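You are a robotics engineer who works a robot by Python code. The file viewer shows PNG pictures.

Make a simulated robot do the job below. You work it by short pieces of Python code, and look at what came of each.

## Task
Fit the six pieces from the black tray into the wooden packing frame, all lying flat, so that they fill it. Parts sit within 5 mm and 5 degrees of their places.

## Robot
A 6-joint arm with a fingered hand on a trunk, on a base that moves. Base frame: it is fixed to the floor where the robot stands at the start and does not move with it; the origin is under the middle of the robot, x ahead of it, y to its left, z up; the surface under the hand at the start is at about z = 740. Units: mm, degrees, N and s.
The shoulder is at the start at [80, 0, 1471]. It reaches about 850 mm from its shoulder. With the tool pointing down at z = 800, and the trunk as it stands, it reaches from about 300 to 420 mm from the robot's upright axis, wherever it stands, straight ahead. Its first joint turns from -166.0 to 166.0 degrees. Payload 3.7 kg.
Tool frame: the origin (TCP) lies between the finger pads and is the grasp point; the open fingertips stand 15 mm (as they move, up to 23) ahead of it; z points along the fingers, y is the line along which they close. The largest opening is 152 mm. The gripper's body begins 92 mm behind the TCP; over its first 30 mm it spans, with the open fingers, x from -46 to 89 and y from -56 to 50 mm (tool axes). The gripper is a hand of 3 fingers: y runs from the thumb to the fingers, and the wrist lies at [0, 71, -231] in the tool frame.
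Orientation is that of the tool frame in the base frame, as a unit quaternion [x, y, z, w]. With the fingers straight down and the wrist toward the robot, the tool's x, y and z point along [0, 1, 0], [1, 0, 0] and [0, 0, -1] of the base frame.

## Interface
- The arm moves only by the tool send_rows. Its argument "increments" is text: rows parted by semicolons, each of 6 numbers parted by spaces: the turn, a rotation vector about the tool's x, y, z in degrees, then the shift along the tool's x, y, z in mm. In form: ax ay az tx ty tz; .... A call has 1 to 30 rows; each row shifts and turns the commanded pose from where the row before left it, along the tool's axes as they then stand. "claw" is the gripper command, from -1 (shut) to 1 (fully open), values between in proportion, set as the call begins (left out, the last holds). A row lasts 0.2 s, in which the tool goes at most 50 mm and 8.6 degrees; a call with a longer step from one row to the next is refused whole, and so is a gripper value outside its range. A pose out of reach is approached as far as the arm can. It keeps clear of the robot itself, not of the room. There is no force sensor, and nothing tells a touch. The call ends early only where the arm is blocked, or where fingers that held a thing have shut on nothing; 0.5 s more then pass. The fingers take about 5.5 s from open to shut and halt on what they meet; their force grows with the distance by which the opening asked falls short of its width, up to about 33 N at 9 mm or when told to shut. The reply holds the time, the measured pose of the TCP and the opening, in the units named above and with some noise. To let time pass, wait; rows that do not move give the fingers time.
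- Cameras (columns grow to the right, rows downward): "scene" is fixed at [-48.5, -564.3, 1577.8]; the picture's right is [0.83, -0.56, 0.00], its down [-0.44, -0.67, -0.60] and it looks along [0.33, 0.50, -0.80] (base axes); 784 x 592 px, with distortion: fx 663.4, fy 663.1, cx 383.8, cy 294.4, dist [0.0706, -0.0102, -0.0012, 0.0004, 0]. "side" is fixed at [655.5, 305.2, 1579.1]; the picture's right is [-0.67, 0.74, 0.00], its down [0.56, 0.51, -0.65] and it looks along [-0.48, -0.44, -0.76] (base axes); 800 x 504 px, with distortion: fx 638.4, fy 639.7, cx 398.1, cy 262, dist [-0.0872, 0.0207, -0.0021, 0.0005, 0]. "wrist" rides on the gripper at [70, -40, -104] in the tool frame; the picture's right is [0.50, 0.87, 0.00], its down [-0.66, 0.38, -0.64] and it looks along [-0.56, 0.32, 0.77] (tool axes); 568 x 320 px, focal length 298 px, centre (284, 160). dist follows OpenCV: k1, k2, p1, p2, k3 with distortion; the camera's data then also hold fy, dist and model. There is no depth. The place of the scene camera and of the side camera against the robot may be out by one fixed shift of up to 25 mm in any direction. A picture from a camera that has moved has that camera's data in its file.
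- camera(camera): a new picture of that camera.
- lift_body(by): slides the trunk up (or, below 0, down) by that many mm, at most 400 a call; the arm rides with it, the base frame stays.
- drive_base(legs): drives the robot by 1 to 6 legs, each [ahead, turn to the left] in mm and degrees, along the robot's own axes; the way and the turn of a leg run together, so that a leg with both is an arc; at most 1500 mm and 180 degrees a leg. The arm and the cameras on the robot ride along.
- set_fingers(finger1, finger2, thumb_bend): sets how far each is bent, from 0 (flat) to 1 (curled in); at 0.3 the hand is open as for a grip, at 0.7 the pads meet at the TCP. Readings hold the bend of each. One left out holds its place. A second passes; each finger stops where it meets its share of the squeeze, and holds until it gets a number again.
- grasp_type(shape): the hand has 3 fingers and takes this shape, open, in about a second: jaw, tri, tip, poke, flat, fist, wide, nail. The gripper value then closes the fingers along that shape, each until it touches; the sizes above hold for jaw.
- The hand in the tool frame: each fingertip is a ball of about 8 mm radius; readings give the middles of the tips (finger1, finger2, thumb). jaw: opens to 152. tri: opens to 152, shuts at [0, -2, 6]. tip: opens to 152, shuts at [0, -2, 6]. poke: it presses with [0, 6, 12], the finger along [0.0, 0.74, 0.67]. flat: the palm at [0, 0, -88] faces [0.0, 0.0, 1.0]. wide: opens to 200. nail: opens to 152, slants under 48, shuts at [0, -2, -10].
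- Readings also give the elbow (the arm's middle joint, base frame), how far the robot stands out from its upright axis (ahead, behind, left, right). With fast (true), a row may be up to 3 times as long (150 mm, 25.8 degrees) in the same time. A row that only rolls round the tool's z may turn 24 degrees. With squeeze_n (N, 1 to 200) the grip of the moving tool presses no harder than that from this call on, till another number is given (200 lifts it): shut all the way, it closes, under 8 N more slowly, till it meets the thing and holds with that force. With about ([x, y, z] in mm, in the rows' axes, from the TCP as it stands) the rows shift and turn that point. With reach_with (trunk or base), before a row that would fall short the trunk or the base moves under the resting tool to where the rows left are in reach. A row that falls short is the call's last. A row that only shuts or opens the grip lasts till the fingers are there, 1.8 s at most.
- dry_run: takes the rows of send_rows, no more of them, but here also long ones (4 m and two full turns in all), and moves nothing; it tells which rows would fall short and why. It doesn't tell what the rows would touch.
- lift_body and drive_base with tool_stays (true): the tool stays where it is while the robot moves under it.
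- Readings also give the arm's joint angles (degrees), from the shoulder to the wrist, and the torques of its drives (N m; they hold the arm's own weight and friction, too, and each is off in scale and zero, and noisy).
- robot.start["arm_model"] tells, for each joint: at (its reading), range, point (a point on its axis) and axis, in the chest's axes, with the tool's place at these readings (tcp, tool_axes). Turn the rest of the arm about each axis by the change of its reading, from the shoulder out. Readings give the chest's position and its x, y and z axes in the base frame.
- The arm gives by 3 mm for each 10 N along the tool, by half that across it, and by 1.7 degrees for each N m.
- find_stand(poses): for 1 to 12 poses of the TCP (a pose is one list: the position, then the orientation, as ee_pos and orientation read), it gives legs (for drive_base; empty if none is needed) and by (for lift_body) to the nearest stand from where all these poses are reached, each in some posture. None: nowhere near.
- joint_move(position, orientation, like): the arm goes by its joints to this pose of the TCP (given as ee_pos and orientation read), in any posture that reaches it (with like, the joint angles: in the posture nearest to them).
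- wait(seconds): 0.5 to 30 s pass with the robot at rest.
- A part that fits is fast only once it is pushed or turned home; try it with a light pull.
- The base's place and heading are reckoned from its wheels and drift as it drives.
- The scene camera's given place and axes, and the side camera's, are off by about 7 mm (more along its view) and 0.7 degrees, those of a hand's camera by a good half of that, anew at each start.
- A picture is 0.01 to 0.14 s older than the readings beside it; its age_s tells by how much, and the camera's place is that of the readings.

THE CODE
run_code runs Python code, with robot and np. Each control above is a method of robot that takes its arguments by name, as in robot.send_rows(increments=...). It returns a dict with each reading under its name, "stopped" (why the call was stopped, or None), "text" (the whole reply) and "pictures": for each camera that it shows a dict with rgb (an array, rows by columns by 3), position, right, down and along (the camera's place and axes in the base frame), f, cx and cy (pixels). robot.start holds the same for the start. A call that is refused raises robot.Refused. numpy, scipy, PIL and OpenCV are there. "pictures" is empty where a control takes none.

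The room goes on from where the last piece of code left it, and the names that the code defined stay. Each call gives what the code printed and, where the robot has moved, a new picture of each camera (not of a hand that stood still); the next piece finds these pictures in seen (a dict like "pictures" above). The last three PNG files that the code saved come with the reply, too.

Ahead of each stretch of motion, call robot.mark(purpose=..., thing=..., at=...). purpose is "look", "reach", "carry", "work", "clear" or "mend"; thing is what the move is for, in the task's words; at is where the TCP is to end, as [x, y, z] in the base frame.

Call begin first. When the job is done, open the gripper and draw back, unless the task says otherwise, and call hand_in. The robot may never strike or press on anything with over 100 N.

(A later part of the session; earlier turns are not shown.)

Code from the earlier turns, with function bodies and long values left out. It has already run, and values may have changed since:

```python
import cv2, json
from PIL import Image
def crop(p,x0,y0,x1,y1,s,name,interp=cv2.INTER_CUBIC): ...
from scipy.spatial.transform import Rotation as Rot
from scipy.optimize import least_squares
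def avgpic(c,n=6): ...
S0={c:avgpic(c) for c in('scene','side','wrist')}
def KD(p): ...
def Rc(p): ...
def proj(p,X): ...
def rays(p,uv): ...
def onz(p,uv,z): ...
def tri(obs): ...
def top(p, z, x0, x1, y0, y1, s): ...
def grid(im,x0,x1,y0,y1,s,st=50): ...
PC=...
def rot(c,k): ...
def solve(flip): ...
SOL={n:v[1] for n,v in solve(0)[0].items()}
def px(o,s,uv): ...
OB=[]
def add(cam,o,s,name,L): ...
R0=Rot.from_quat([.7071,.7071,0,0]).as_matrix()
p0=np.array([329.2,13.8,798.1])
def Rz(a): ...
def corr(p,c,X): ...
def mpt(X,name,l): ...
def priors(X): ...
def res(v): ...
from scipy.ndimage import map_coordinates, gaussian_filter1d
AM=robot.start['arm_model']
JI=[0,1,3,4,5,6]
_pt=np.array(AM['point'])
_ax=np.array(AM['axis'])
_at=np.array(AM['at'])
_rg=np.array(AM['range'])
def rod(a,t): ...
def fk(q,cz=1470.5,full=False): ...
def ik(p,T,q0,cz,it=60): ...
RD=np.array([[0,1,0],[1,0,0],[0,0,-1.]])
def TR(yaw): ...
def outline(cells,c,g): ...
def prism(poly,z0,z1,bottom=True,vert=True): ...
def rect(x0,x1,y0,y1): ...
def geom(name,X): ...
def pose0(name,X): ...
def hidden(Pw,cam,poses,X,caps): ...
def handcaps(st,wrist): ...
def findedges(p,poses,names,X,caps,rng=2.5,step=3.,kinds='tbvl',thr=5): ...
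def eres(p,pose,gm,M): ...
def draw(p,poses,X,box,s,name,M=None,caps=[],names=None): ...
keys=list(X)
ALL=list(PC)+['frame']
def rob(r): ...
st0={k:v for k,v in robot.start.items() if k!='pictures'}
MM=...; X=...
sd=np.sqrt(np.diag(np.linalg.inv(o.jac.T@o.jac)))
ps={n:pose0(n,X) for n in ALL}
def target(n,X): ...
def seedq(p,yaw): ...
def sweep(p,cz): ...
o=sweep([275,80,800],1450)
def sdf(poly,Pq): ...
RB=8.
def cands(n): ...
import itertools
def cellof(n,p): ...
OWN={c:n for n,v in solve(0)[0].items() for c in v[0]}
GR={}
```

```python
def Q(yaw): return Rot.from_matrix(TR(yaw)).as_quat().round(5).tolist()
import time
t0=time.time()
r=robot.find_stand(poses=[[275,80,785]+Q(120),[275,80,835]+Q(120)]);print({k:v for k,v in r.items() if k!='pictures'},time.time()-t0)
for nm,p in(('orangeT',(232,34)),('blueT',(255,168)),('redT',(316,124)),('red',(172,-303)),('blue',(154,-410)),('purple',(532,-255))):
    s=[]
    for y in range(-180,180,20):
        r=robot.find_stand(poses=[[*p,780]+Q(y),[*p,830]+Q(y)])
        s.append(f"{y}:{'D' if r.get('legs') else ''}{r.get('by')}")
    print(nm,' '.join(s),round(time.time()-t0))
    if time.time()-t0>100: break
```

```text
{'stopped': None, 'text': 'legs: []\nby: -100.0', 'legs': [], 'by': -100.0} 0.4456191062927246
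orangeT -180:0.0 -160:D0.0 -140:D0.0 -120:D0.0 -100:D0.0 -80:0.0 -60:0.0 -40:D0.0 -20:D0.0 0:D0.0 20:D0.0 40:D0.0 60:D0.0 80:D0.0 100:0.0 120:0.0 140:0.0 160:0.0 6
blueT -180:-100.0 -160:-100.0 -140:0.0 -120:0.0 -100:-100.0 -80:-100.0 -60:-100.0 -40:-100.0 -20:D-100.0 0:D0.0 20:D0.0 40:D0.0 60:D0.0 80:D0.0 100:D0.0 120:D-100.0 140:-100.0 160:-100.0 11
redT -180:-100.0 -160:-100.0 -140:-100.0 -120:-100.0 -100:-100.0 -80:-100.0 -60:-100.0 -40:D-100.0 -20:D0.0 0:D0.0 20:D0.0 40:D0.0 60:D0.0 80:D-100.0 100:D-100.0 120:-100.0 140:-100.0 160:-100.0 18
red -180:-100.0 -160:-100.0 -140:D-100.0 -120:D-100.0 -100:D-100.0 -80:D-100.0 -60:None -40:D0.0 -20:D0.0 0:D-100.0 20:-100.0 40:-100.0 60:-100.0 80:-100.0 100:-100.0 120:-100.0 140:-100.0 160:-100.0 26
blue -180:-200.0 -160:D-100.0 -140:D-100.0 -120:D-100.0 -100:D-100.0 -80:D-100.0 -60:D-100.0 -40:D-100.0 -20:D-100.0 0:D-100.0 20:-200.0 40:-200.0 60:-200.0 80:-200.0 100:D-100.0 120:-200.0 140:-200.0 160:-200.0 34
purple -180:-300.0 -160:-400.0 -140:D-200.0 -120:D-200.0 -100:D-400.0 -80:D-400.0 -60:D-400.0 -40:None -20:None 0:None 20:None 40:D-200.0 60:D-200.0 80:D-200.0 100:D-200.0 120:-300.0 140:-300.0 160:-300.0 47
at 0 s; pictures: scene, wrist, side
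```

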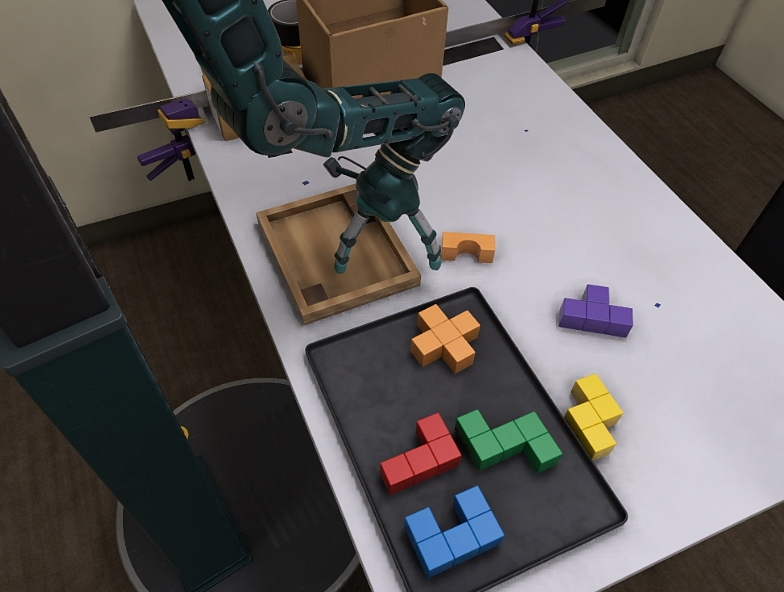

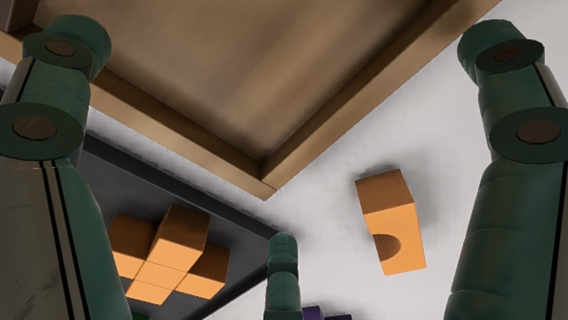

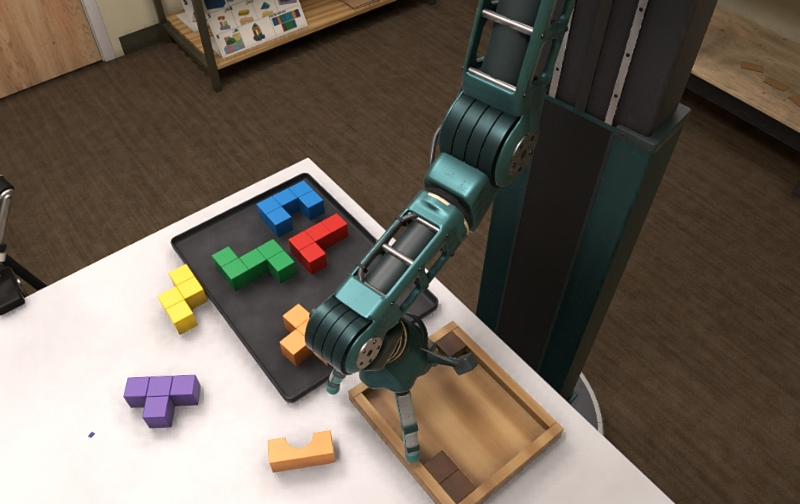

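```python
for i in range(3):
    w=robot.camera(camera='wrist')['pictures']['wrist'];print(w['position'],w['along'])
ST=dict(st0)
def cur(): return np.array(ST['ee_pos'],float),Rot.from_quat(ST['orientation']).as_matrix()
def yawof(R): return np.degrees(np.arctan2(R[1,1],R[0,1]))
def rows(poses,start=None):
    p,R=start or cur();out=[]
    for q,T in poses:
        out.append(np.r_[np.degrees(Rot.from_matrix(R.T@T).as_rotvec()),R.T@(np.array(q)-p)]);p,R=np.array(q),T
    return np.array(out)
def txt(rw): return '; '.join(' '.join('%.3f'%v for v in r) for r in rw)
def show(r):
    for k in('stopped','t','ee_pos','gripper_width','bend','fingertips','joint angles','joint torques','chest position','robot x, y, heading'):
        print(k,r.get(k),end='; ')
    R=Rot.from_quat(r['orientation']).as_matrix();print('yaw %.2f'%yawof(R),'tilt',np.degrees(R[:2,2]).round(2))
LOG=[]
def upd(r):
    global ST
    ST={k:v for k,v in r.items() if k!='pictures'};LOG.append(ST);show(ST);return r
def go(poses,start=None,**kw): return upd(robot.send_rows(increments=txt(rows(poses,start)),**kw))
def dry(poses,start=None):
    rw=rows(poses,start);print(len(rw),'rows, max turn %.1f shift %.1f'%(np.linalg.norm(rw[:,:3],axis=1).max(),np.linalg.norm(rw[:,3:],axis=1).max()),robot.dry_run(increments=txt(rw))['text'])
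def track(poses,cz=None,q=None,pr=True):
    q=np.array(ST['joint angles'] if q is None else q,float);cz=cz or ST['chest position'][2];Qs=[];E=[]
    for p,T in poses:
        q,e=ik(np.array(p),T,q,cz);Qs.append(q);E.append(e)
        if pr: print(np.round(p),round(yawof(T)),q[JI].round(),round(e,1))
    return np.array(Qs),np.array(E)
sm=lambda s:(lambda u:u*u*(3-2*u))(np.clip(s,0,1))
def bez(Pts,s):
    Pts=[np.array(p,float) for p in Pts]
    while len(Pts)>1: Pts=[a+(b-a)*s for a,b in zip(Pts,Pts[1:])]
    return Pts[0]
Rr,tr=pose0('red',X);gl=np.array([0.,-8,0]);pg=Rr@gl+tr;yg=X['red.a']-90;print(pg,yg)
p,R=cur();N=18;path=[]
for k in range(1,N+1):
    s=sm(k/N);q=bez([p,[395,-195,0],pg],s);q[2]=p[2]+(816-p[2])*sm(k/N*2.2)
    path.append((q,TR(yg*(.6*s+.4*k/N))))
track(path+[([pg[0],pg[1],786],TR(yg))]);dry(path+[([pg[0],pg[1],786],TR(yg))])
```

```text
[290.5  84.3 901.9] [ 0.3222 -0.5562 -0.7661]
[290.5  84.3 901.9] [ 0.3222 -0.5562 -0.7661]
[290.5  84.3 901.9] [ 0.3222 -0.5562 -0.7661]
[ 171.45404317 -310.5775487   746.34787255] -99.68034748101975
[330.  10. 799.] -3 [  -1.    7.   66.    3. -114.    4.] 0.0
[333.  -1. 801.] -6 [   1.    8.   66.    4. -114.    5.] 0.0
[337. -17. 804.] -11 [   5.    8.   66.    4. -114.    6.] 0.0
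[341. -37. 807.] -16 [  10.    9.   66.    5. -115.    7.] 0.0
[343. -62. 810.] -22 [  15.   10.   65.    5. -115.    8.] 0.0
[344. -88. 813.] -29 [  21.   12.   64.    6. -115.    9.] 0.0
[ 341. -116.  815.] -36 [  26.   13.   62.    7. -115.   10.] 0.0
[ 334. -144.  816.] -43 [  32.   14.   61.    7. -114.   11.] 0.0
[ 323. -172.  816.] -50 [  38.   15.   59.    8. -114.   12.] 0.0
[ 308. -198.  816.] -57 [  44.   16.   58.    9. -113.   14.] 0.0
[ 289. -222.  816.] -64 [  50.   17.   57.   10. -113.   15.] 0.0
[ 268. -244.  816.] -71 [  56.   17.   56.   10. -112.   16.] 0.0
[ 245. -264.  816.] -77 [  61.   18.   55.   11. -112.   16.] 0.0
[ 223. -280.  816.] -83 [  67.   19.   54.   11. -111.   17.] 0.0
[ 203. -293.  816.] -89 [  71.   19.   53.   12. -110.   18.] 0.0
[ 186. -303.  816.] -93 [  75.   20.   52.   13. -110.   19.] 0.0
[ 175. -309.  816.] -97 [  77.   20.   51.   13. -109.   20.] 0.0
[ 171. -311.  816.] -100 [  78.   20.   51.   14. -109.   22.] 0.0
[ 171. -311.  786.] -100 [ 78.  26.  34.  14. -98.  19.] 0.0
19 rows, max turn 7.2 shift 30.6 every row is in reach
fingertips at the last pose, as now bent (base frame): [[237.0, -364.0, 779.0], [93.0, -340.0, 779.0], [186.0, -228.0, 779.0]]
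at 0 s; pictures: scene, wrist, side
```

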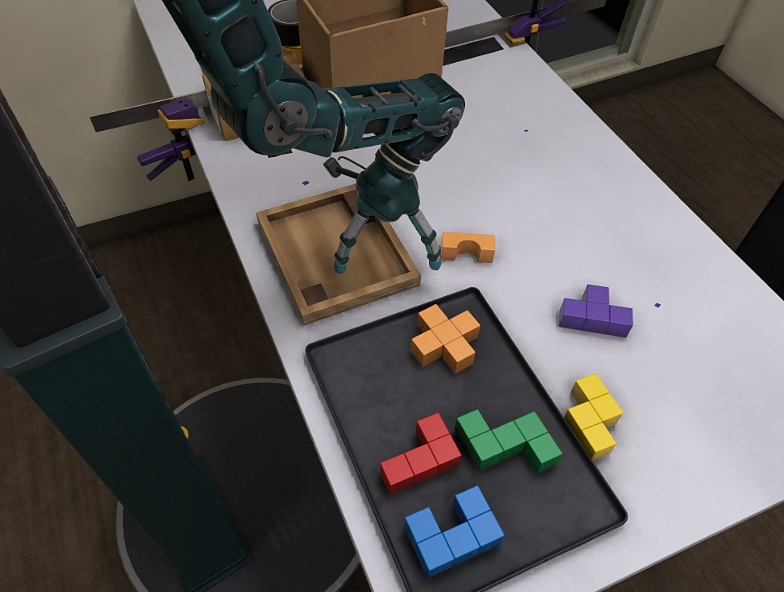

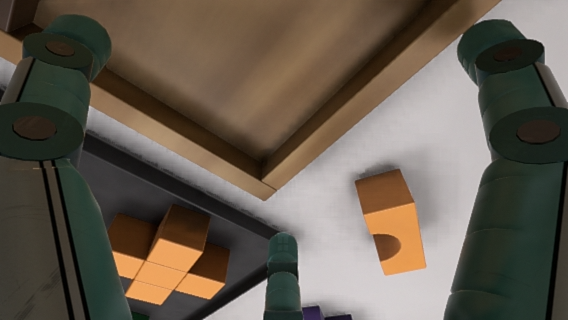

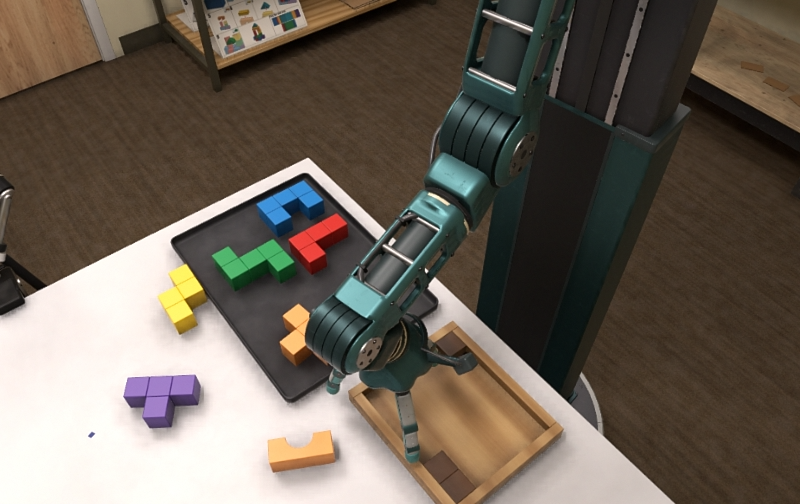

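```python
def gpose(n,F,psi,place,X):
    if place: a,t=target(n,X)
    else: a,t=X[n+'.a'],pose0(n,X)[1]
    return Rz(a)@np.array([*F,40.])+t,a+psi
OPT=[('red',(0,-8),30),('purple',(0,8),90),('purple',(0,8),210),('purple',(0,-4),270),('yellow',(0,10),90),('yellow',(0,10),85),('yellow',(-34,-10),268),('yellow',(-34,-10),205),('blue',(-10,16),175),('blue',(0,-8),150),('blue',(0,-8),30),('orange',(-11,-11),105),('orange',(-11,-11),225),('green',(30,-4),285),('green',(-30,4),225),('green',(30,-4),165),('green',(-30,4),105)]
for n,F,psi in OPT:
    s=f'{n} {psi}: '
    for pl in(0,1):
        p,y=gpose(n,F,psi,pl,X);az=np.degrees(np.arctan2(p[1],p[0]-80));rel=(y-az+180)%360-180;okc=[];qq=None
        for cz in range(1479,1150,-20):
            q0=seedq(p,y);q0[4]=-35*np.sign(rel);q0[6]=-rel*.85
            q,e=ik(p,TR(y),q0,cz);q2,e2=ik(p+[0,0,38],TR(y),q,cz)
            if e<.5 and e2<.5 and q[3]>20: okc.append(cz);qq=q2 if qq is None else qq
        s+=f' yaw {az+rel:.0f} rel {rel:.0f} cz {(max(okc),min(okc)) if okc else None} {None if qq is None else qq[JI].round()} |'
    print(s)
    p0_,R0_=cur();pp=[(p0_+(np.array([330,14,798.])-p0_),TR(rel*.5)),(p+[0,0,38],TR(az+rel)),(p,TR(az+rel))]
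    print('    ',robot.dry_run(increments=txt(rows(pp)))['text'].split('fingertips')[0][:330].replace('\n',' '))
```

```text
red 30:  yaw 20 rel 94 cz (1479, 1319) [ 61.   7.  70. -40. -86. -76.] | yaw -70 rel -98 cz (1479, 1319) [-13.  -5.  86.  40. -88.  79.] |
     every row is in reach 
purple 90:  yaw 45 rel 74 cz (1279, 1239) [  21.   50.   41.  -38. -105.  -72.] | yaw 80 rel 81 cz (1479, 1399) [-17.  -9.  90. -36. -99. -64.] |
     every row is in reach 
purple 210:  yaw -195 rel -166 cz (1399, 1159) [ 31.  29.  54.  15. -45. 157.] | yaw -160 rel -159 cz (1479, 1279) [ 10. -22. 100.  27. -45. 136.] |
     would fall short: row 2 (row 2: the arm would meet the robot's body; short by 4.0 mm and 6.0 degrees; another posture of the arm reaches the last pose; with reach_with the robot looks for a place from which the rows are in reach) 
purple 270:  yaw -135 rel -105 cz (1339, 1159) [ 38.  40.  48.  40. -83.  94.] | yaw -100 rel -96 cz (1479, 1339) [ 23. -12.  93.  39. -91.  74.] |
     every row is in reach 
yellow 90:  yaw 79 rel 125 cz (1379, 1159) [  39.   32.   53.  -38.  -68. -109.] | yaw 80 rel 46 cz (1479, 1479) [ -46.   -6.   87.  -24. -114.  -38.] |
     every row is in reach 
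yellow 85:  yaw 74 rel 120 cz (1379, 1159) [  39.   34.   50.  -39.  -71. -104.] | yaw 75 rel 41 cz None None |
     would fall short: row 2 (row 2: joint 5 at its end (1 is at the shoulder); short by 49.0 mm and 20.0 degrees; another posture of the arm reaches the last pose; with reach_with the robot looks for a place from which the rows are in reach) 
yellow 268:  yaw -103 rel -53 cz None None | yaw -102 rel -139 cz (1479, 1299) [-14. -28. 103.  41. -63. 100.] |
     would fall short: row 2, 3 (row 2: the arm would meet the robot's body; short by 34.0 mm and 7.0 degrees; no clear posture reaches the last pose from here; it does with the base 100.0 mm ahead and 0.0 to the left; it does with the tool turned by [-15.0, 3.0, 0.0] degrees about the base axes; with reach_with the robot looks for a
yellow 205:  yaw -166 rel -116 cz (1399, 1159) [ 58.  33.  48.  40. -71.  97.] | yaw 195 rel 158 cz (1479, 1299) [ -52.  -30.  104.  -33.  -45. -125.] |
     would fall short: row 2 (row 2: the arm would meet the robot's body; short by 29.0 mm and 23.0 degrees; another posture of the arm reaches the last pose; with reach_with the robot looks for a place from which the rows are in reach) 
blue 175:  yaw -195 rel -114 cz (1479, 1199) [ 90.  17.  56.  42. -68.  90.] | yaw -15 rel -54 cz (1479, 1459) [ -28.   -1.   82.   28. -110.   45.] |
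     every row is in reach 
blue 150:  yaw -220 rel -140 cz (1479, 1159) [ 87.  17.  57.  38. -51. 114.] | yaw -40 rel -85 cz (1479, 1379) [-30.  -4.  85.  37. -96.  68.] |
     every row is in reach 
blue 30:  yaw 20 rel 100 cz (1439, 1239) [ 70.  23.  56. -41. -81. -83.] | yaw 200 rel 155 cz (1479, 1239) [ -54.  -17.   96.  -28.  -49. -133.] |
     every row is in reach 
orange 105:  yaw 103 rel 141 cz (1479, 1199) [  27.   -9.   88.  -36.  -57. -116.] | yaw 95 rel 85 cz (1479, 1399) [ -36.  -20.   99.  -34. -100.  -59.] |
     every row is in reach 
orange 225:  yaw -137 rel -99 cz (1479, 1319) [ 52.  -1.  80.  40. -85.  79.] | yaw -145 rel -155 cz (1479, 1299) [ 10. -33. 105.  38. -49. 115.] |
     would fall short: row 2, 3 (row 2: the arm would meet the robot's body; short by 45.0 mm and 26.0 degrees; no clear posture reaches the last pose from here; it does with the base 100.0 mm ahead and 0.0 to the left; it does with the tool turned by [9.0, -12.0, 0.0] degrees about the base axes; with reach_with the robot looks for 
green 285:  yaw -84 rel -28 cz None None | yaw -85 rel -95 cz (1479, 1339) [  5.  -4.  86.  39. -90.  77.] |
     every row is in reach 
green 225:  yaw -144 rel -82 cz (1479, 1339) [ 72.  21.  50.  38. -87.  64.] | yaw -145 rel -163 cz (1479, 1279) [-10. -24. 101.  24. -43. 142.] |
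     would fall short: row 2, 3 (row 2: the arm would meet the robot's body; short by 11.0 mm and 8.0 degrees; no clear posture reaches the last pose from here; it does with the base -100.0 mm ahead and 0.0 to the left; it does with the tool turned by [-15.0, 3.0, 0.0] degrees about the base axes; with reach_with the robot looks for 
green 165:  yaw -204 rel -148 cz (1479, 1159) [ 62.  14.  60.  33. -46. 125.] | yaw 155 rel 145 cz (1479, 1219) [ -22.  -14.   94.  -35.  -56. -120.] |
     every row is in reach 
green 105:  yaw 96 rel 158 cz (1479, 1159) [  57.    5.   74.  -25.  -44. -141.] | yaw 95 rel 77 cz (1479, 1419) [ -36.   -9.   90.  -34. -102.  -60.] |
     every row is in reach
at 0 s; pictures: scene, wrist, side
```

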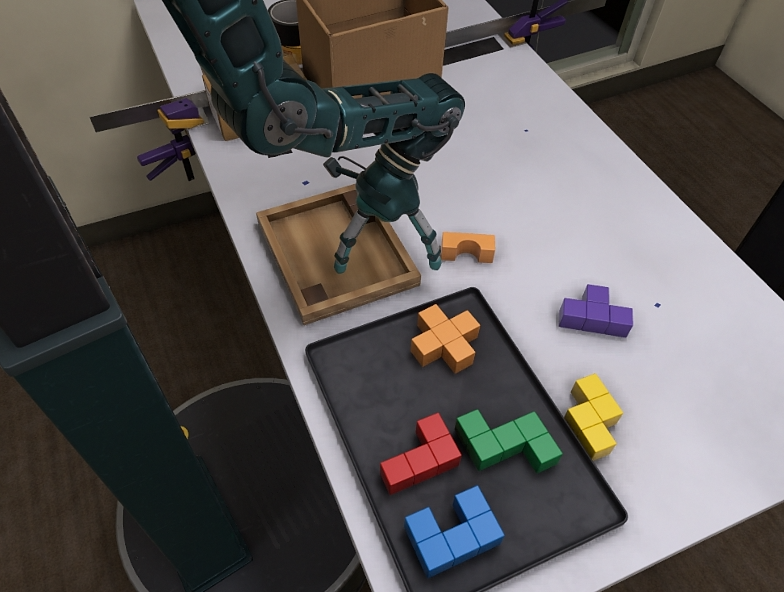

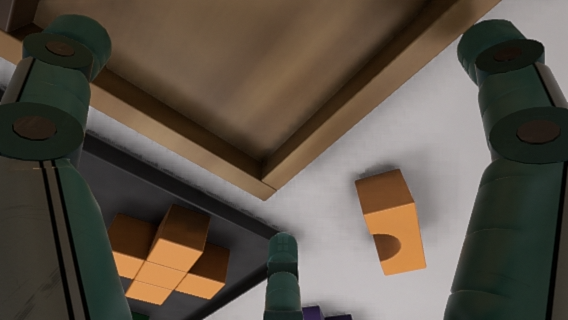

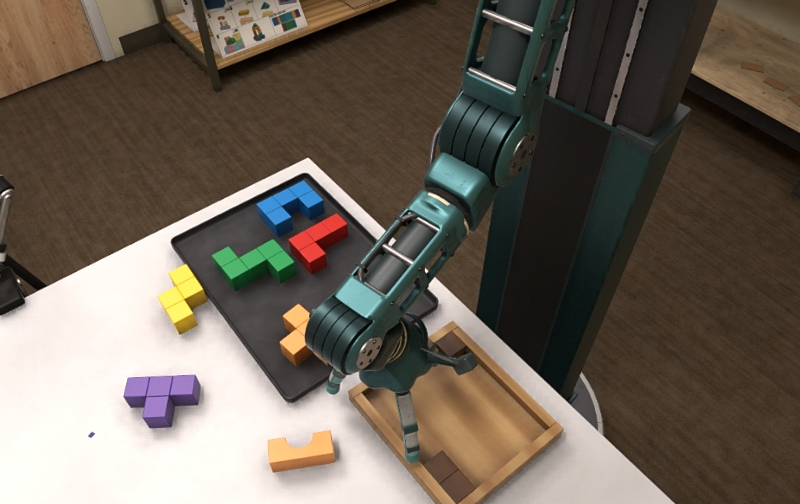

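```python
pg,yg=gpose('red',(0,-8),30,0,X)
p,R=cur();N=17;path=[]
for k in range(1,N+1):
    s=sm(k/N);q=bez([p,[345,-130,0],pg],s);q[2]=p[2]+(814-p[2])*sm(k/N*2.4)
    path.append((q,TR(yg*s)))
Qs,E=track(path,pr=False);print(Qs[:,5].min(),E.max())
t=robot.dry_run(increments=txt(rows(path)))['text'];print(t)
VIEWS=[dict(S=S0,st=st0,state={n:'home' for n in PC})]
STATE={n:'home' for n in PC}
def snap(n=4):
    V=dict(S={c:avgpic(c,n) for c in('scene','side','wrist')},st=dict(ST),state=dict(STATE));VIEWS.append(V);return V
if t.startswith('every'):
    robot.mark(purpose='reach',thing='red piece',at=[float(pg[0]),float(pg[1]),786.])
    go(path,claw=-0.03)
    V=snap();ps={n:pose0(n,X) for n in ALL}
    draw(corr(V['S']['wrist'],'wrist',X),ps,X,(0,0,568,320),2.5,'a.png')
    crop(V['S']['scene'],340,340,540,540,5,'b.png');crop(V['S']['side'],230,110,410,290,5,'c.png')
```

```text
-115.0 4.797293059292851
every row is in reach
fingertips at the last pose, as now bent (base frame): [[186.0, -228.0, 807.0], [237.0, -364.0, 808.0], [93.0, -340.0, 807.0]]
stopped None; t 3.8; ee_pos [170.8, -310.6, 813.2]; gripper_width 73.1; bend [0.51, 0.51, 0.51]; fingertips [[39.6, 21.6, 5.5], [-38.9, 21.9, 6.3], [-0.4, -45.5, 5.8]]; joint angles [61.3, 7.8, 0.0, 69.2, -39.3, -85.5, -75.3]; joint torques [-0.95, 7.09, 0.08, 3.38, -0.62, -0.21, 0.08]; chest position [0.2, -0.5, 1470.5]; robot x, y, heading [3.1, -1.9, -0.1]; yaw 20.20 tilt [0.2  0.28]
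at 4 s; pictures: scene, wrist, side, a.png, b.png, c.png
```

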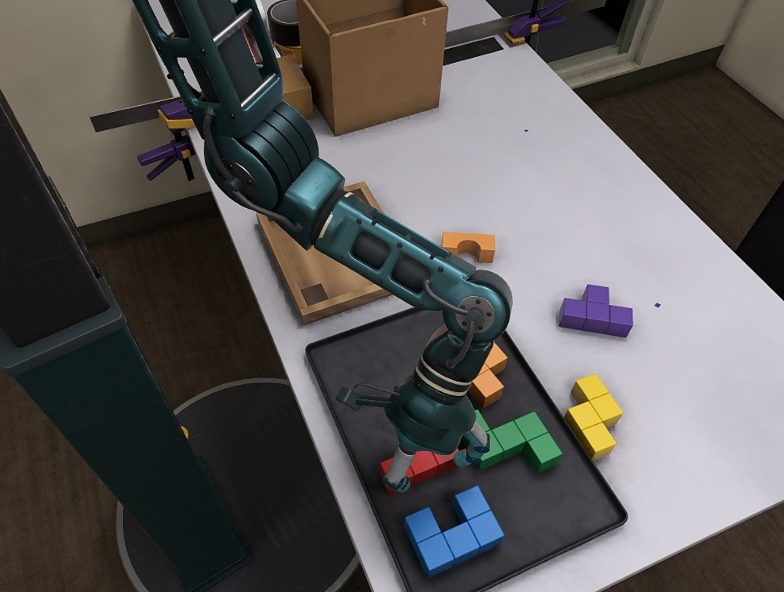

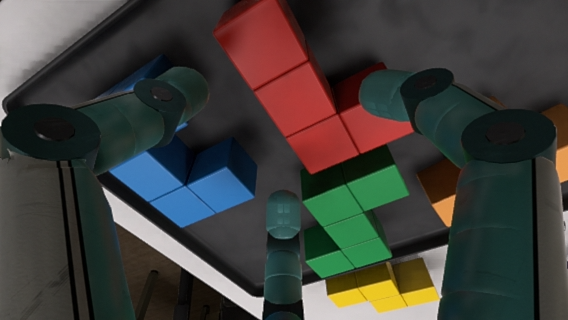

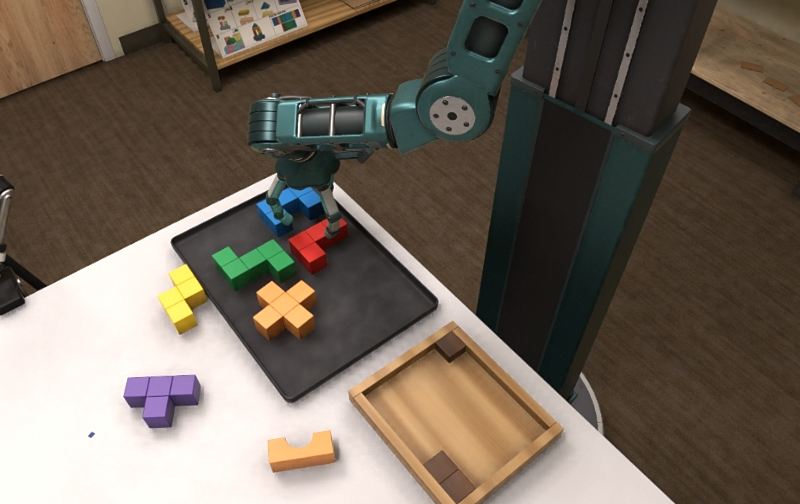

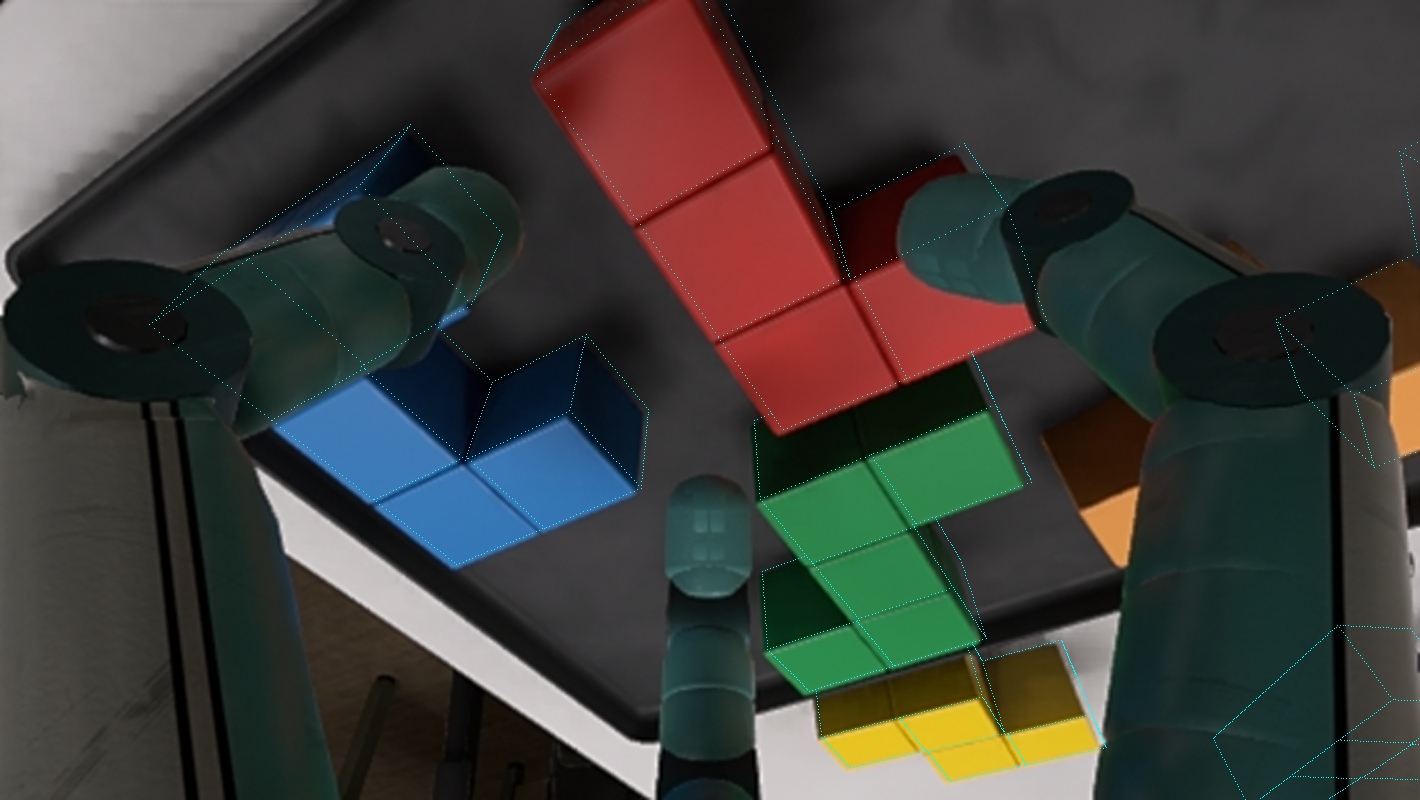

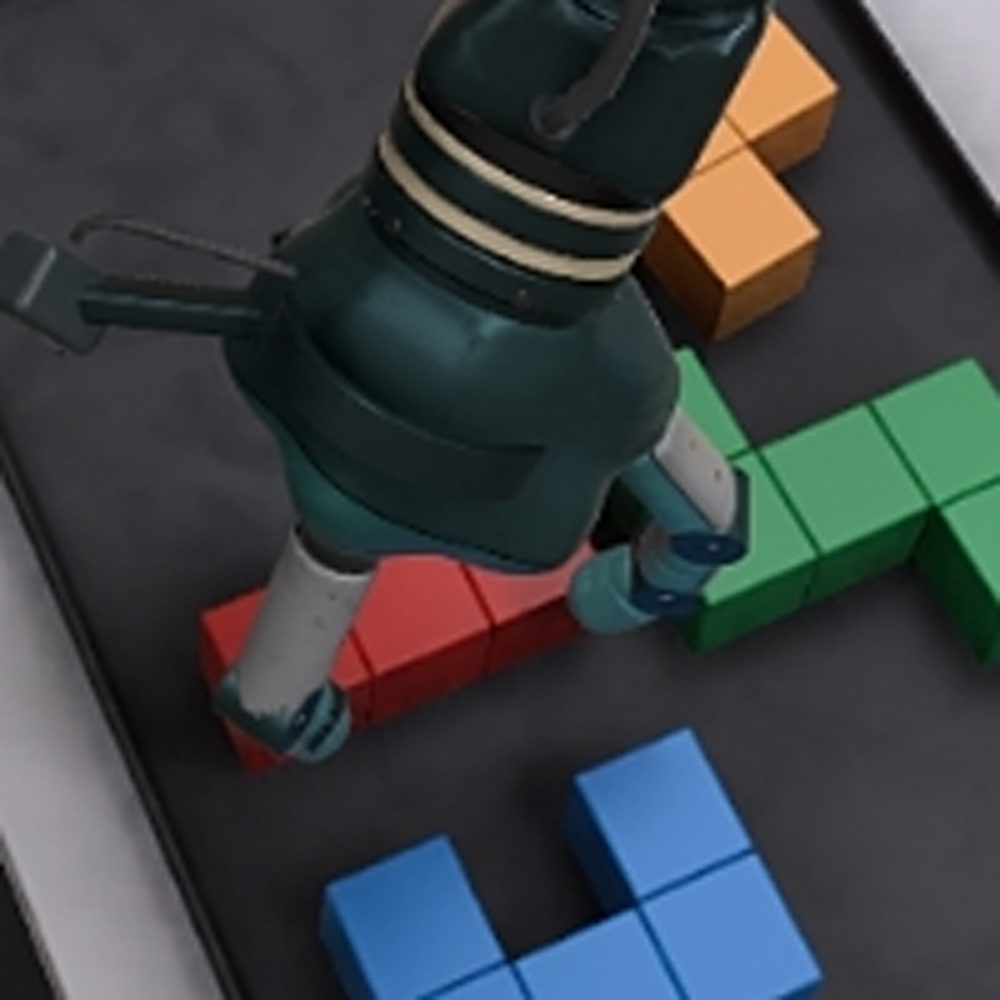

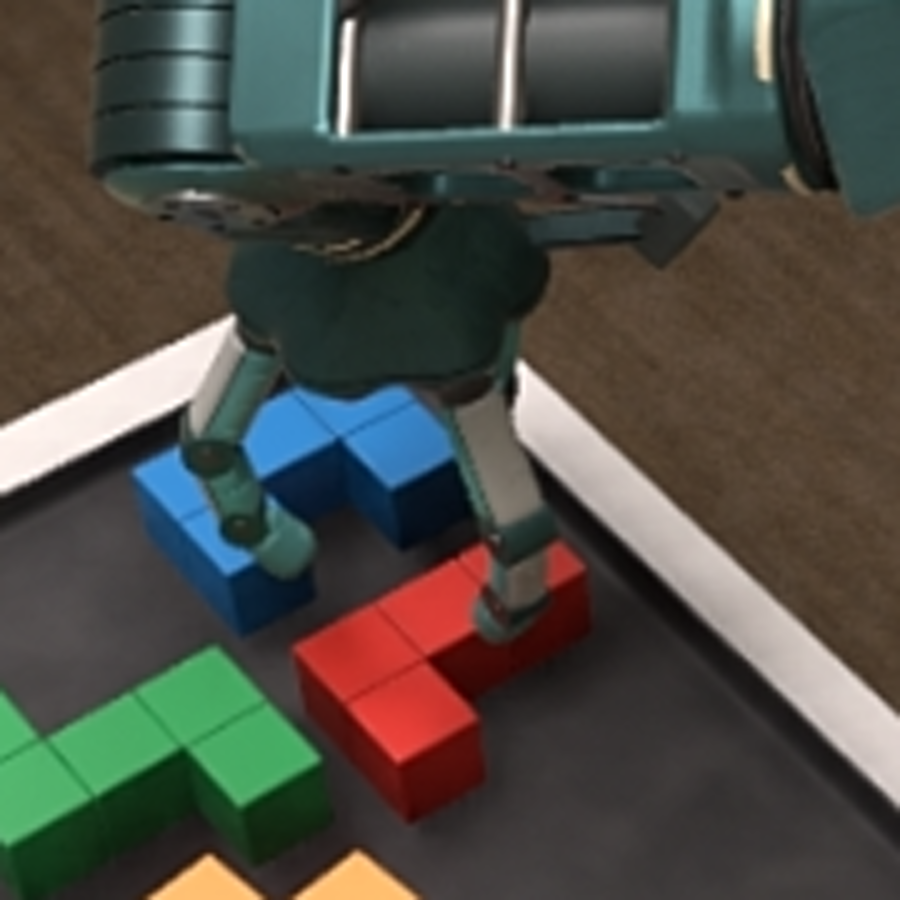

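```python
Qs,E=track(path,q=st0['joint angles'])
V=VIEWS[-1]
cs=corr(V['S']['scene'],'scene',X)
a=onz(cs,[px((340,340),5,(838,90)),px((340,340),5,(821,236)),px((340,340),5,(727,286))],X['ztray']+X['h']);print(a)
L=np.array([[50,-16],[16,-50],[-16,-50.]])
o=least_squares(lambda v:((L@Rz(v[2])[:2,:2].T+v[:2])-a[:,:2]).ravel(),[300,-200,0]);print(o.x,o.fun.round(1))
ONEW=o.x
# finger joints from the wrist picture
cw=corr(V['S']['wrist'],'wrist',X);p,R=cur()
def inplane(cw,p,R,uv,u,off):
    d=rays(cw,px((0,0),2.5,uv))[0]@R;c=(cw['position']-p)@R;u=np.array(u);n=np.array([-u[1],u[0],0]);n*=np.sign(n@c)
    q=c+d*(off-c@n)/(d@n);return round(q@u,1),round(q[2],1)
for uv in((404,236),(137,323)): print('thumb',inplane(cw,p,R,uv,[0,-1,0],9))
for uv in((1064,204),(1265,331)): print('f1',inplane(cw,p,R,uv,[.866,.5,0],9))
c0=corr(S0['wrist'],'wrist',X)
for uv in((151,121),(87,319)): print('thumb open',inplane(c0,p0,R0,uv,[0,-1,0],9))
print((proj(cw,[p+R@t for t in ST['fingertips']])+.5)*2.5)
```

```text
[329.  11. 799.] 0 [  -2.    7.   66.    1. -114.    2.] 0.0
[330.   3. 801.] 1 [  -1.    7.   67.   -0. -114.   -0.] 0.0
[330. -10. 804.] 2 [   1.    7.   68.   -2. -115.   -3.] 0.1
[330. -27. 808.] 3 [   4.    7.   69.   -5. -115.   -8.] 3.4
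[327. -48. 811.] 4 [   8.    7.   70.   -8. -115.  -13.] 4.8
[323. -71. 813.] 6 [  12.    6.   71.  -12. -115.  -19.] 2.9
[315. -97. 814.] 7 [  16.    6.   72.  -16. -114.  -25.] 0.0
[ 304. -125.  814.] 9 [  21.    5.   72.  -21. -112.  -32.] 0.0
[ 290. -154.  814.] 11 [  27.    5.   73.  -25. -110.  -39.] 0.0
[ 274. -182.  814.] 13 [  32.    5.   73.  -28. -107.  -46.] 0.0
[ 255. -210.  814.] 15 [  38.    5.   74.  -32. -103.  -53.] 0.0
[ 236. -237.  814.] 16 [ 44.   5.  73. -34. -99. -59.] 0.0
[ 216. -261.  814.] 17 [ 50.   5.  73. -36. -95. -65.] 0.0
[ 199. -281.  814.] 19 [ 54.   6.  72. -38. -91. -69.] 0.0
[ 184. -297.  814.] 20 [ 58.   7.  71. -39. -88. -72.] 0.0
[ 175. -307.  814.] 20 [ 60.   7.  70. -39. -86. -75.] 0.0
[ 171. -311.  814.] 20 [ 61.   7.  70. -40. -86. -75.] 0.0
[[ 363.57610605 -246.39227406  778.89977236]
 [ 329.23007666 -280.09954785  778.89977236]
 [ 297.74901789 -278.14682809  778.89977236]]
[ 314.52519803 -229.12762528   -1.48374572] [ 0.5 -0.  -0.   0.6 -0.5 -0.5]
Traceback (most recent call last):
  File "code12", line 14, in <module>
    for uv in((404,236),(137,323)): print('thumb',inplane(cw,p,R,uv,[0,-1,0],9))
                                                  ~~~~~~~^^^^^^^^^^^^^^^^^^^^^^
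  File "code12", line 12, in inplane
    d=rays(cw,px((0,0),2.5,uv))[0]@R;c=(cw['position']-p)@R;u=np.array(u);n=np.array([-u[1],u[0],0]);n*=np.sign(n@c)
                                                                                                     ^^^^^^^^^^^^^^^
numpy._core._exceptions._UFuncOutputCastingError: Cannot cast ufunc 'multiply' output from dtype('float64') to dtype('int64') with casting rule 'same_kind'
at 4 s; pictures: none, as the robot has not moved
```

```python
def inplane(cw,p,R,uv,u,off):
    d=rays(cw,px((0,0),2.5,uv))[0]@R;c=(cw['position']-p)@R;u=np.array(u,float);n=np.array([-u[1],u[0],0]);n*=np.sign(n@c)
    q=c+d*(off-c@n)/(d@n);return round(q@u,1),round(q[2],1)
for uv in((404,236),(137,323)): print('thumb',inplane(cw,p,R,uv,[0,-1,0],9))
for uv in((1064,204),(1265,331)): print('f1',inplane(cw,p,R,uv,[.866,.5,0],9))
c0=corr(S0['wrist'],'wrist',X)
for uv in((151,121),(87,319)): print('thumb open',inplane(c0,p0,R0,uv,[0,-1,0],9))
print((proj(cw,[p+R@t for t in ST['fingertips']])+.5)*2.5)
X['o0.x'],X['o0.y'],X['o0.a']=X['orange.x'],X['orange.y'],X['orange.a']
X['orange.x'],X['orange.y'],X['orange.a']=ONEW
def handcaps(st,wrist):
    p=np.array(st['ee_pos']);R=Rot.from_quat(st['orientation']).as_matrix();C=[]
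    W=lambda v:p+R@np.array(v,float)
    for t,u in zip(st['fingertips'],([.866,.5,0],[-.866,.5,0],[0,-1,0])):
        t=np.array(t);u=np.array(u,float);r=t@u
        k1=u*np.interp(r,[8,45,84],[22,56,82])+[0,0,np.interp(r,[8,45,84],[-5,-7,-11])];k2=u*np.interp(r,[8,45,84],[42,68,72])+[0,0,-35];b=u*38+[0,0,-90]
        C+=[(W(t),W(k1),12),(W(k1),W(k2),13),(W(k2),W(b),14)]
    if not wrist:
        C+=[(W([0,0,-120]),W([0,10,-150]),56),(W([0,10,-150]),W([0,71,-231]),50),(W([70,-40,-110]),W([30,-15,-150]),22)]
        _,_,pts,_=fk(st['joint angles'],st['chest position'][2],True)
        C+=[(pts[1],pts[2],70),(pts[2],pts[3],68),(pts[3],pts[4],52)]
    return C
def vcam(V,c,X,i=None):
    q=corr(V['S'][c],c,X)
    if c=='wrist' and i is not None and f'v{i}.0' in X:
        d=np.array([X[f'v{i}.{k}'] for k in range(6)]);q=nudge(q,d,np.array(V['st']['ee_pos']))
    return q
def nudge(q,d,about):
    q=dict(q);D=Rot.from_rotvec(np.radians(d[3:])).as_matrix();q['position']=about+D@(q['position']-about)+d[:3]
    for k in('right','down','along'): q[k]=D@q[k]
    return q
def vposes(i,X):
    ps={n:pose0(n,X) for n in ALL}
    if i==0: ps['orange']=(Rz(X['o0.a']),np.array([X['o0.x'],X['o0.y'],X['ztray']]))
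    return ps
for i in(0,1):
    for k in range(6): X[f'v{i}.{k}']=0.
# fingertip middles seen in pictures: (view, cam, tool point, pixel, sigma)
TIPS=[(0,'scene',[0,-84,6],px((240,170),5,(501,489)),.8),(0,'scene',[-72.7,42,6],px((240,170),5,(975,472)),.8),(0,'side',[-72.7,42,6],px((315,305),5,(90,417)),.8),(0,'side',[72.7,42,6],px((315,305),5,(487,758)),.8),(0,'wrist',[-72.7,42,6],px((0,0),2.5,(707,612)),1.5),
(1,'wrist',[-38.9,22.4,6],px((0,0),2.5,(709,514)),1.5),(1,'wrist',[38.9,22.4,6],px((0,0),2.5,(950,236)),3),(1,'wrist',[0,-44.9,6],px((0,0),2.5,(470,226)),3),(1,'scene',[-38.9,22.4,6],px((340,340),5,(600,602)),.8),(1,'side',[-38.9,22.4,6],px((230,110),5,(290,553)),.8)]
def BA(idx,its,rngs):
    global X,o
    keys=list(X)
    for it in range(its):
        MM={(i,c):findedges(vcam(VIEWS[i],c,X,i),vposes(i,X),list(vposes(i,X)),X,handcaps(VIEWS[i]['st'],c=='wrist'),rng=rngs[it] if c=='wrist' else 1.5,step=3 if c!='wrist' else 6,thr=4) for i in idx for c in('scene','side','wrist')}
        def f(v):
            X=dict(zip(keys,v));r=[];G={n:geom(n,X) for n in ALL};PS={i:vposes(i,X) for i in idx};C={k:vcam(VIEWS[k[0]],k[1],X,k[0]) for k in MM}
            for (i,c),m in MM.items():
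                for n,M in m.items(): r.append(rob(eres(C[i,c],PS[i][n],G[n],M)*M[:,6]/(.3 if c=='wrist' else .2))*(.5 if c=='wrist' else .5/len(idx)**.5))
            for i,c,t,uv,s in TIPS:
                st=VIEWS[i]['st'];d=np.array([X[f'v{i}.{k}'] for k in range(6)])
                r.append((proj(C[i,c],np.array(st['ee_pos'])+d[:3]+Rot.from_quat(st['orientation']).as_matrix()@t)[0]-uv)/s)
            r.append([X[k]/(.4 if int(k[-1])<3 else .12) for k in keys if k[0]=='v'])
            return np.r_[np.concatenate(r),priors(X)]
        o=least_squares(f,[X[k] for k in keys],max_nfev=12);X=dict(zip(keys,o.x))
    sd=np.sqrt(np.diag(np.linalg.pinv(o.jac.T@o.jac)))
    for k,s in zip(keys,sd): print(k,round(X[k],2),round(s,2),end=' | ')
    for (i,c),m in MM.items(): print('\n',i,c,{n:(len(M),round(float(np.median(np.abs(eres(vcam(VIEWS[i],c,X,i),vposes(i,X)[n],geom(n,X),M)))),2)) for n,M in m.items()},end='')
    return MM
MM=BA([0,1],3,[5,2.5,1.5])
draw(vcam(V,'wrist',X,1),vposes(1,X),X,(120,0,460,320),4,'a.png',MM[1,'wrist'],handcaps(V['st'],1));
```

```text
thumb (np.float64(51.0), np.float64(-17.7))
thumb (np.float64(65.7), np.float64(-48.4))
f1 (np.float64(57.8), np.float64(-14.8))
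f1 (np.float64(64.2), np.float64(-48.0))
thumb open (np.float64(81.1), np.float64(-16.9))
thumb open (np.float64(69.3), np.float64(-49.6))
[[950.06719465 225.03633238]
 [708.27728888 504.89559025]
 [468.1765     228.54226617]]
c 34.02 0.06 | g 0.89 0.03 | h 32.63 0.23 | zt 742.2 0.68 | ztray 746.08 0.68 | fa 85.8 0.16 | fb 102.87 0.18 | fw 13.47 0.05 | fh 27.3 0.29 | ff 10.21 0.35 | orange.x 314.94 0.5 | orange.y -229.91 0.51 | orange.a -0.73 0.27 | green.x 288.74 0.54 | green.y -339.97 0.54 | green.a -8.49 0.12 | red.x 173.05 0.55 | red.y -304.29 0.55 | red.a -9.43 0.13 | blue.x 154.89 0.63 | blue.y -411.87 0.65 | blue.a -9.53 0.12 | yellow.x 428.94 0.61 | yellow.y -377.59 0.61 | yellow.a -10.99 0.15 | purple.x 533.51 0.62 | purple.y -255.39 0.62 | purple.a -44.42 0.16 | frame.x 273.93 0.6 | frame.y 79.8 0.65 | frame.a -9.53 0.09 | scene.0 -0.87 2.95 | scene.1 -2.2 3.34 | scene.2 -4.26 3.56 | scene.3 0.21 0.06 | scene.4 0.4 0.07 | scene.5 -0.85 0.08 | side.0 0.46 2.95 | side.1 -0.25 3.33 | side.2 7.82 3.63 | side.3 -0.11 0.05 | side.4 -0.12 0.07 | side.5 0.07 0.07 | wrist.0 -2.13 0.49 | wrist.1 0.86 0.45 | wrist.2 -1.79 0.69 | wrist.3 0.01 0.09 | wrist.4 0.28 0.11 | wrist.5 -0.31 0.11 | sh.0 -16.98 3.03 | sh.1 3.14 3.08 | sh.2 5.85 3.75 | bg 0.79 0.13 | bh 27.88 0.38 | o0.x 317.24 0.48 | o0.y -164.05 0.5 | o0.a -1.61 0.18 | v0.0 0.14 0.38 | v0.1 -0.27 0.39 | v0.2 -0.12 0.31 | v0.3 -0.06 0.09 | v0.4 -0.02 0.1 | v0.5 0.06 0.09 | v1.0 -0.12 0.38 | v1.1 0.27 0.39 | v1.2 0.09 0.31 | v1.3 0.07 0.1 | v1.4 0.04 0.09 | v1.5 0.05 0.09 | 
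 0 scene {'orange': (121, 0.09), 'green': (145, 0.11), 'red': (127, 0.11), 'blue': (178, 0.14), 'yellow': (111, 0.06), 'purple': (107, 0.12), 'frame': (360, 0.09)}
 0 side {'orange': (34, 0.17), 'green': (99, 0.1), 'red': (86, 0.12), 'blue': (99, 0.12), 'yellow': (90, 0.17), 'purple': (116, 0.18), 'frame': (386, 0.1)}
 0 wrist {'orange': (65, 0.43), 'purple': (3, 0.26), 'frame': (276, 0.08)}
 1 scene {'orange': (13, 0.11), 'green': (107, 0.11), 'red': (38, 0.11), 'blue': (179, 0.11), 'yellow': (111, 0.06), 'purple': (107, 0.11), 'frame': (115, 0.12)}
 1 side {'orange': (106, 0.17), 'green': (95, 0.09), 'red': (71, 0.13), 'blue': (52, 0.13), 'yellow': (90, 0.17), 'purple': (116, 0.18), 'frame': (510, 0.08)}
 1 wrist {'orange': (4, 0.56), 'green': (106, 0.2), 'red': (120, 0.21), 'blue': (80, 0.2), 'yellow': (41, 0.23)}
at 4 s; pictures: a.png
```

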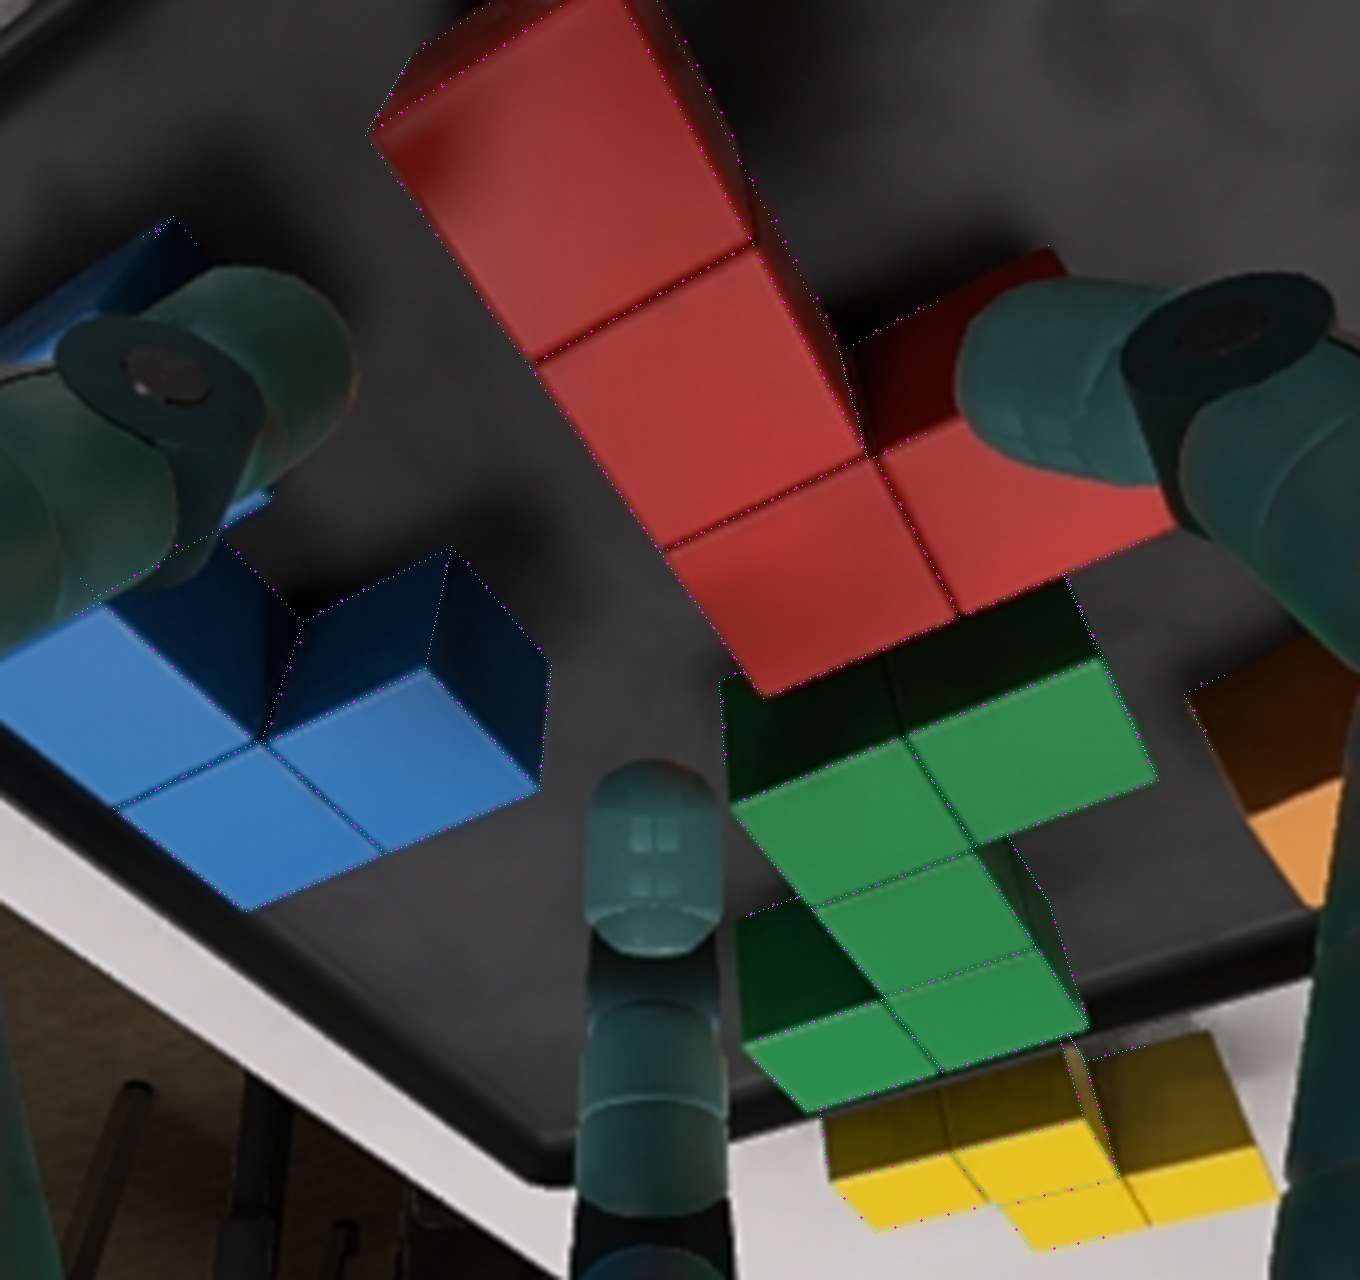

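```python
from scipy.spatial.transform import Slerp
def line(q,T,N,start=None):
    p,R=start or cur();sl=Slerp([0,1],Rot.from_matrix([R,T]))
    return [(p+(np.array(q)-p)*sm(k/N),sl(sm(k/N)).as_matrix()) for k in range(1,N+1)]
clawof=lambda w:w/76-1
def grip(w,n=2,**kw): return upd(robot.send_rows(increments='; '.join(['0 0 0 0 0 0']*n),claw=clawof(w),**kw))
fl=lambda p:[round(float(v),1) for v in p]
pg,yg=gpose('red',(0,-8),30,0,X);pg[2]=778.5
robot.mark(purpose='reach',thing='red piece',at=fl(pg))
go(line(pg,TR(yg),5,path[-1]),start=path[-1]);CMD=(pg,TR(yg))
grip(39,1,squeeze_n=15)
V=snap();ps={n:pose0(n,X) for n in ALL}
draw(vcam(V,'wrist',X),ps,X,(0,0,568,320),2.5,'a.png');
```

```text
stopped None; t 5.3; ee_pos [172.1, -312.2, 777.3]; gripper_width 73.1; bend [0.51, 0.51, 0.51]; fingertips [[39.6, 21.6, 5.5], [-38.9, 21.9, 6.3], [-0.4, -45.5, 5.8]]; joint angles [61.3, 11.4, 0.0, 55.5, -40.5, -77.5, -69.1]; joint torques [-0.18, 6.89, -0.16, 3.51, -0.57, -0.21, 0.06]; chest position [0.2, -0.3, 1470.5]; robot x, y, heading [3.1, -1.9, -0.1]; yaw 20.62 tilt [0.04 0.25]
stopped None; t 6.8; ee_pos [171.7, -312.0, 777.3]; gripper_width 41.9; bend [0.57, 0.64, 0.6]; fingertips [[28.7, 16.2, 6.3], [-19.5, 10.3, 2.7], [-0.4, -21.9, 3.8]]; joint angles [61.3, 11.4, 0.0, 55.6, -40.4, -77.6, -69.2]; joint torques [-0.12, 7.47, -0.06, 2.9, -0.4, -0.23, 0.01]; chest position [0.2, -0.5, 1470.5]; robot x, y, heading [3.1, -1.9, -0.1]; yaw 20.62 tilt [0.01 0.41]
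at 7 s; pictures: scene, wrist, side, a.png
```

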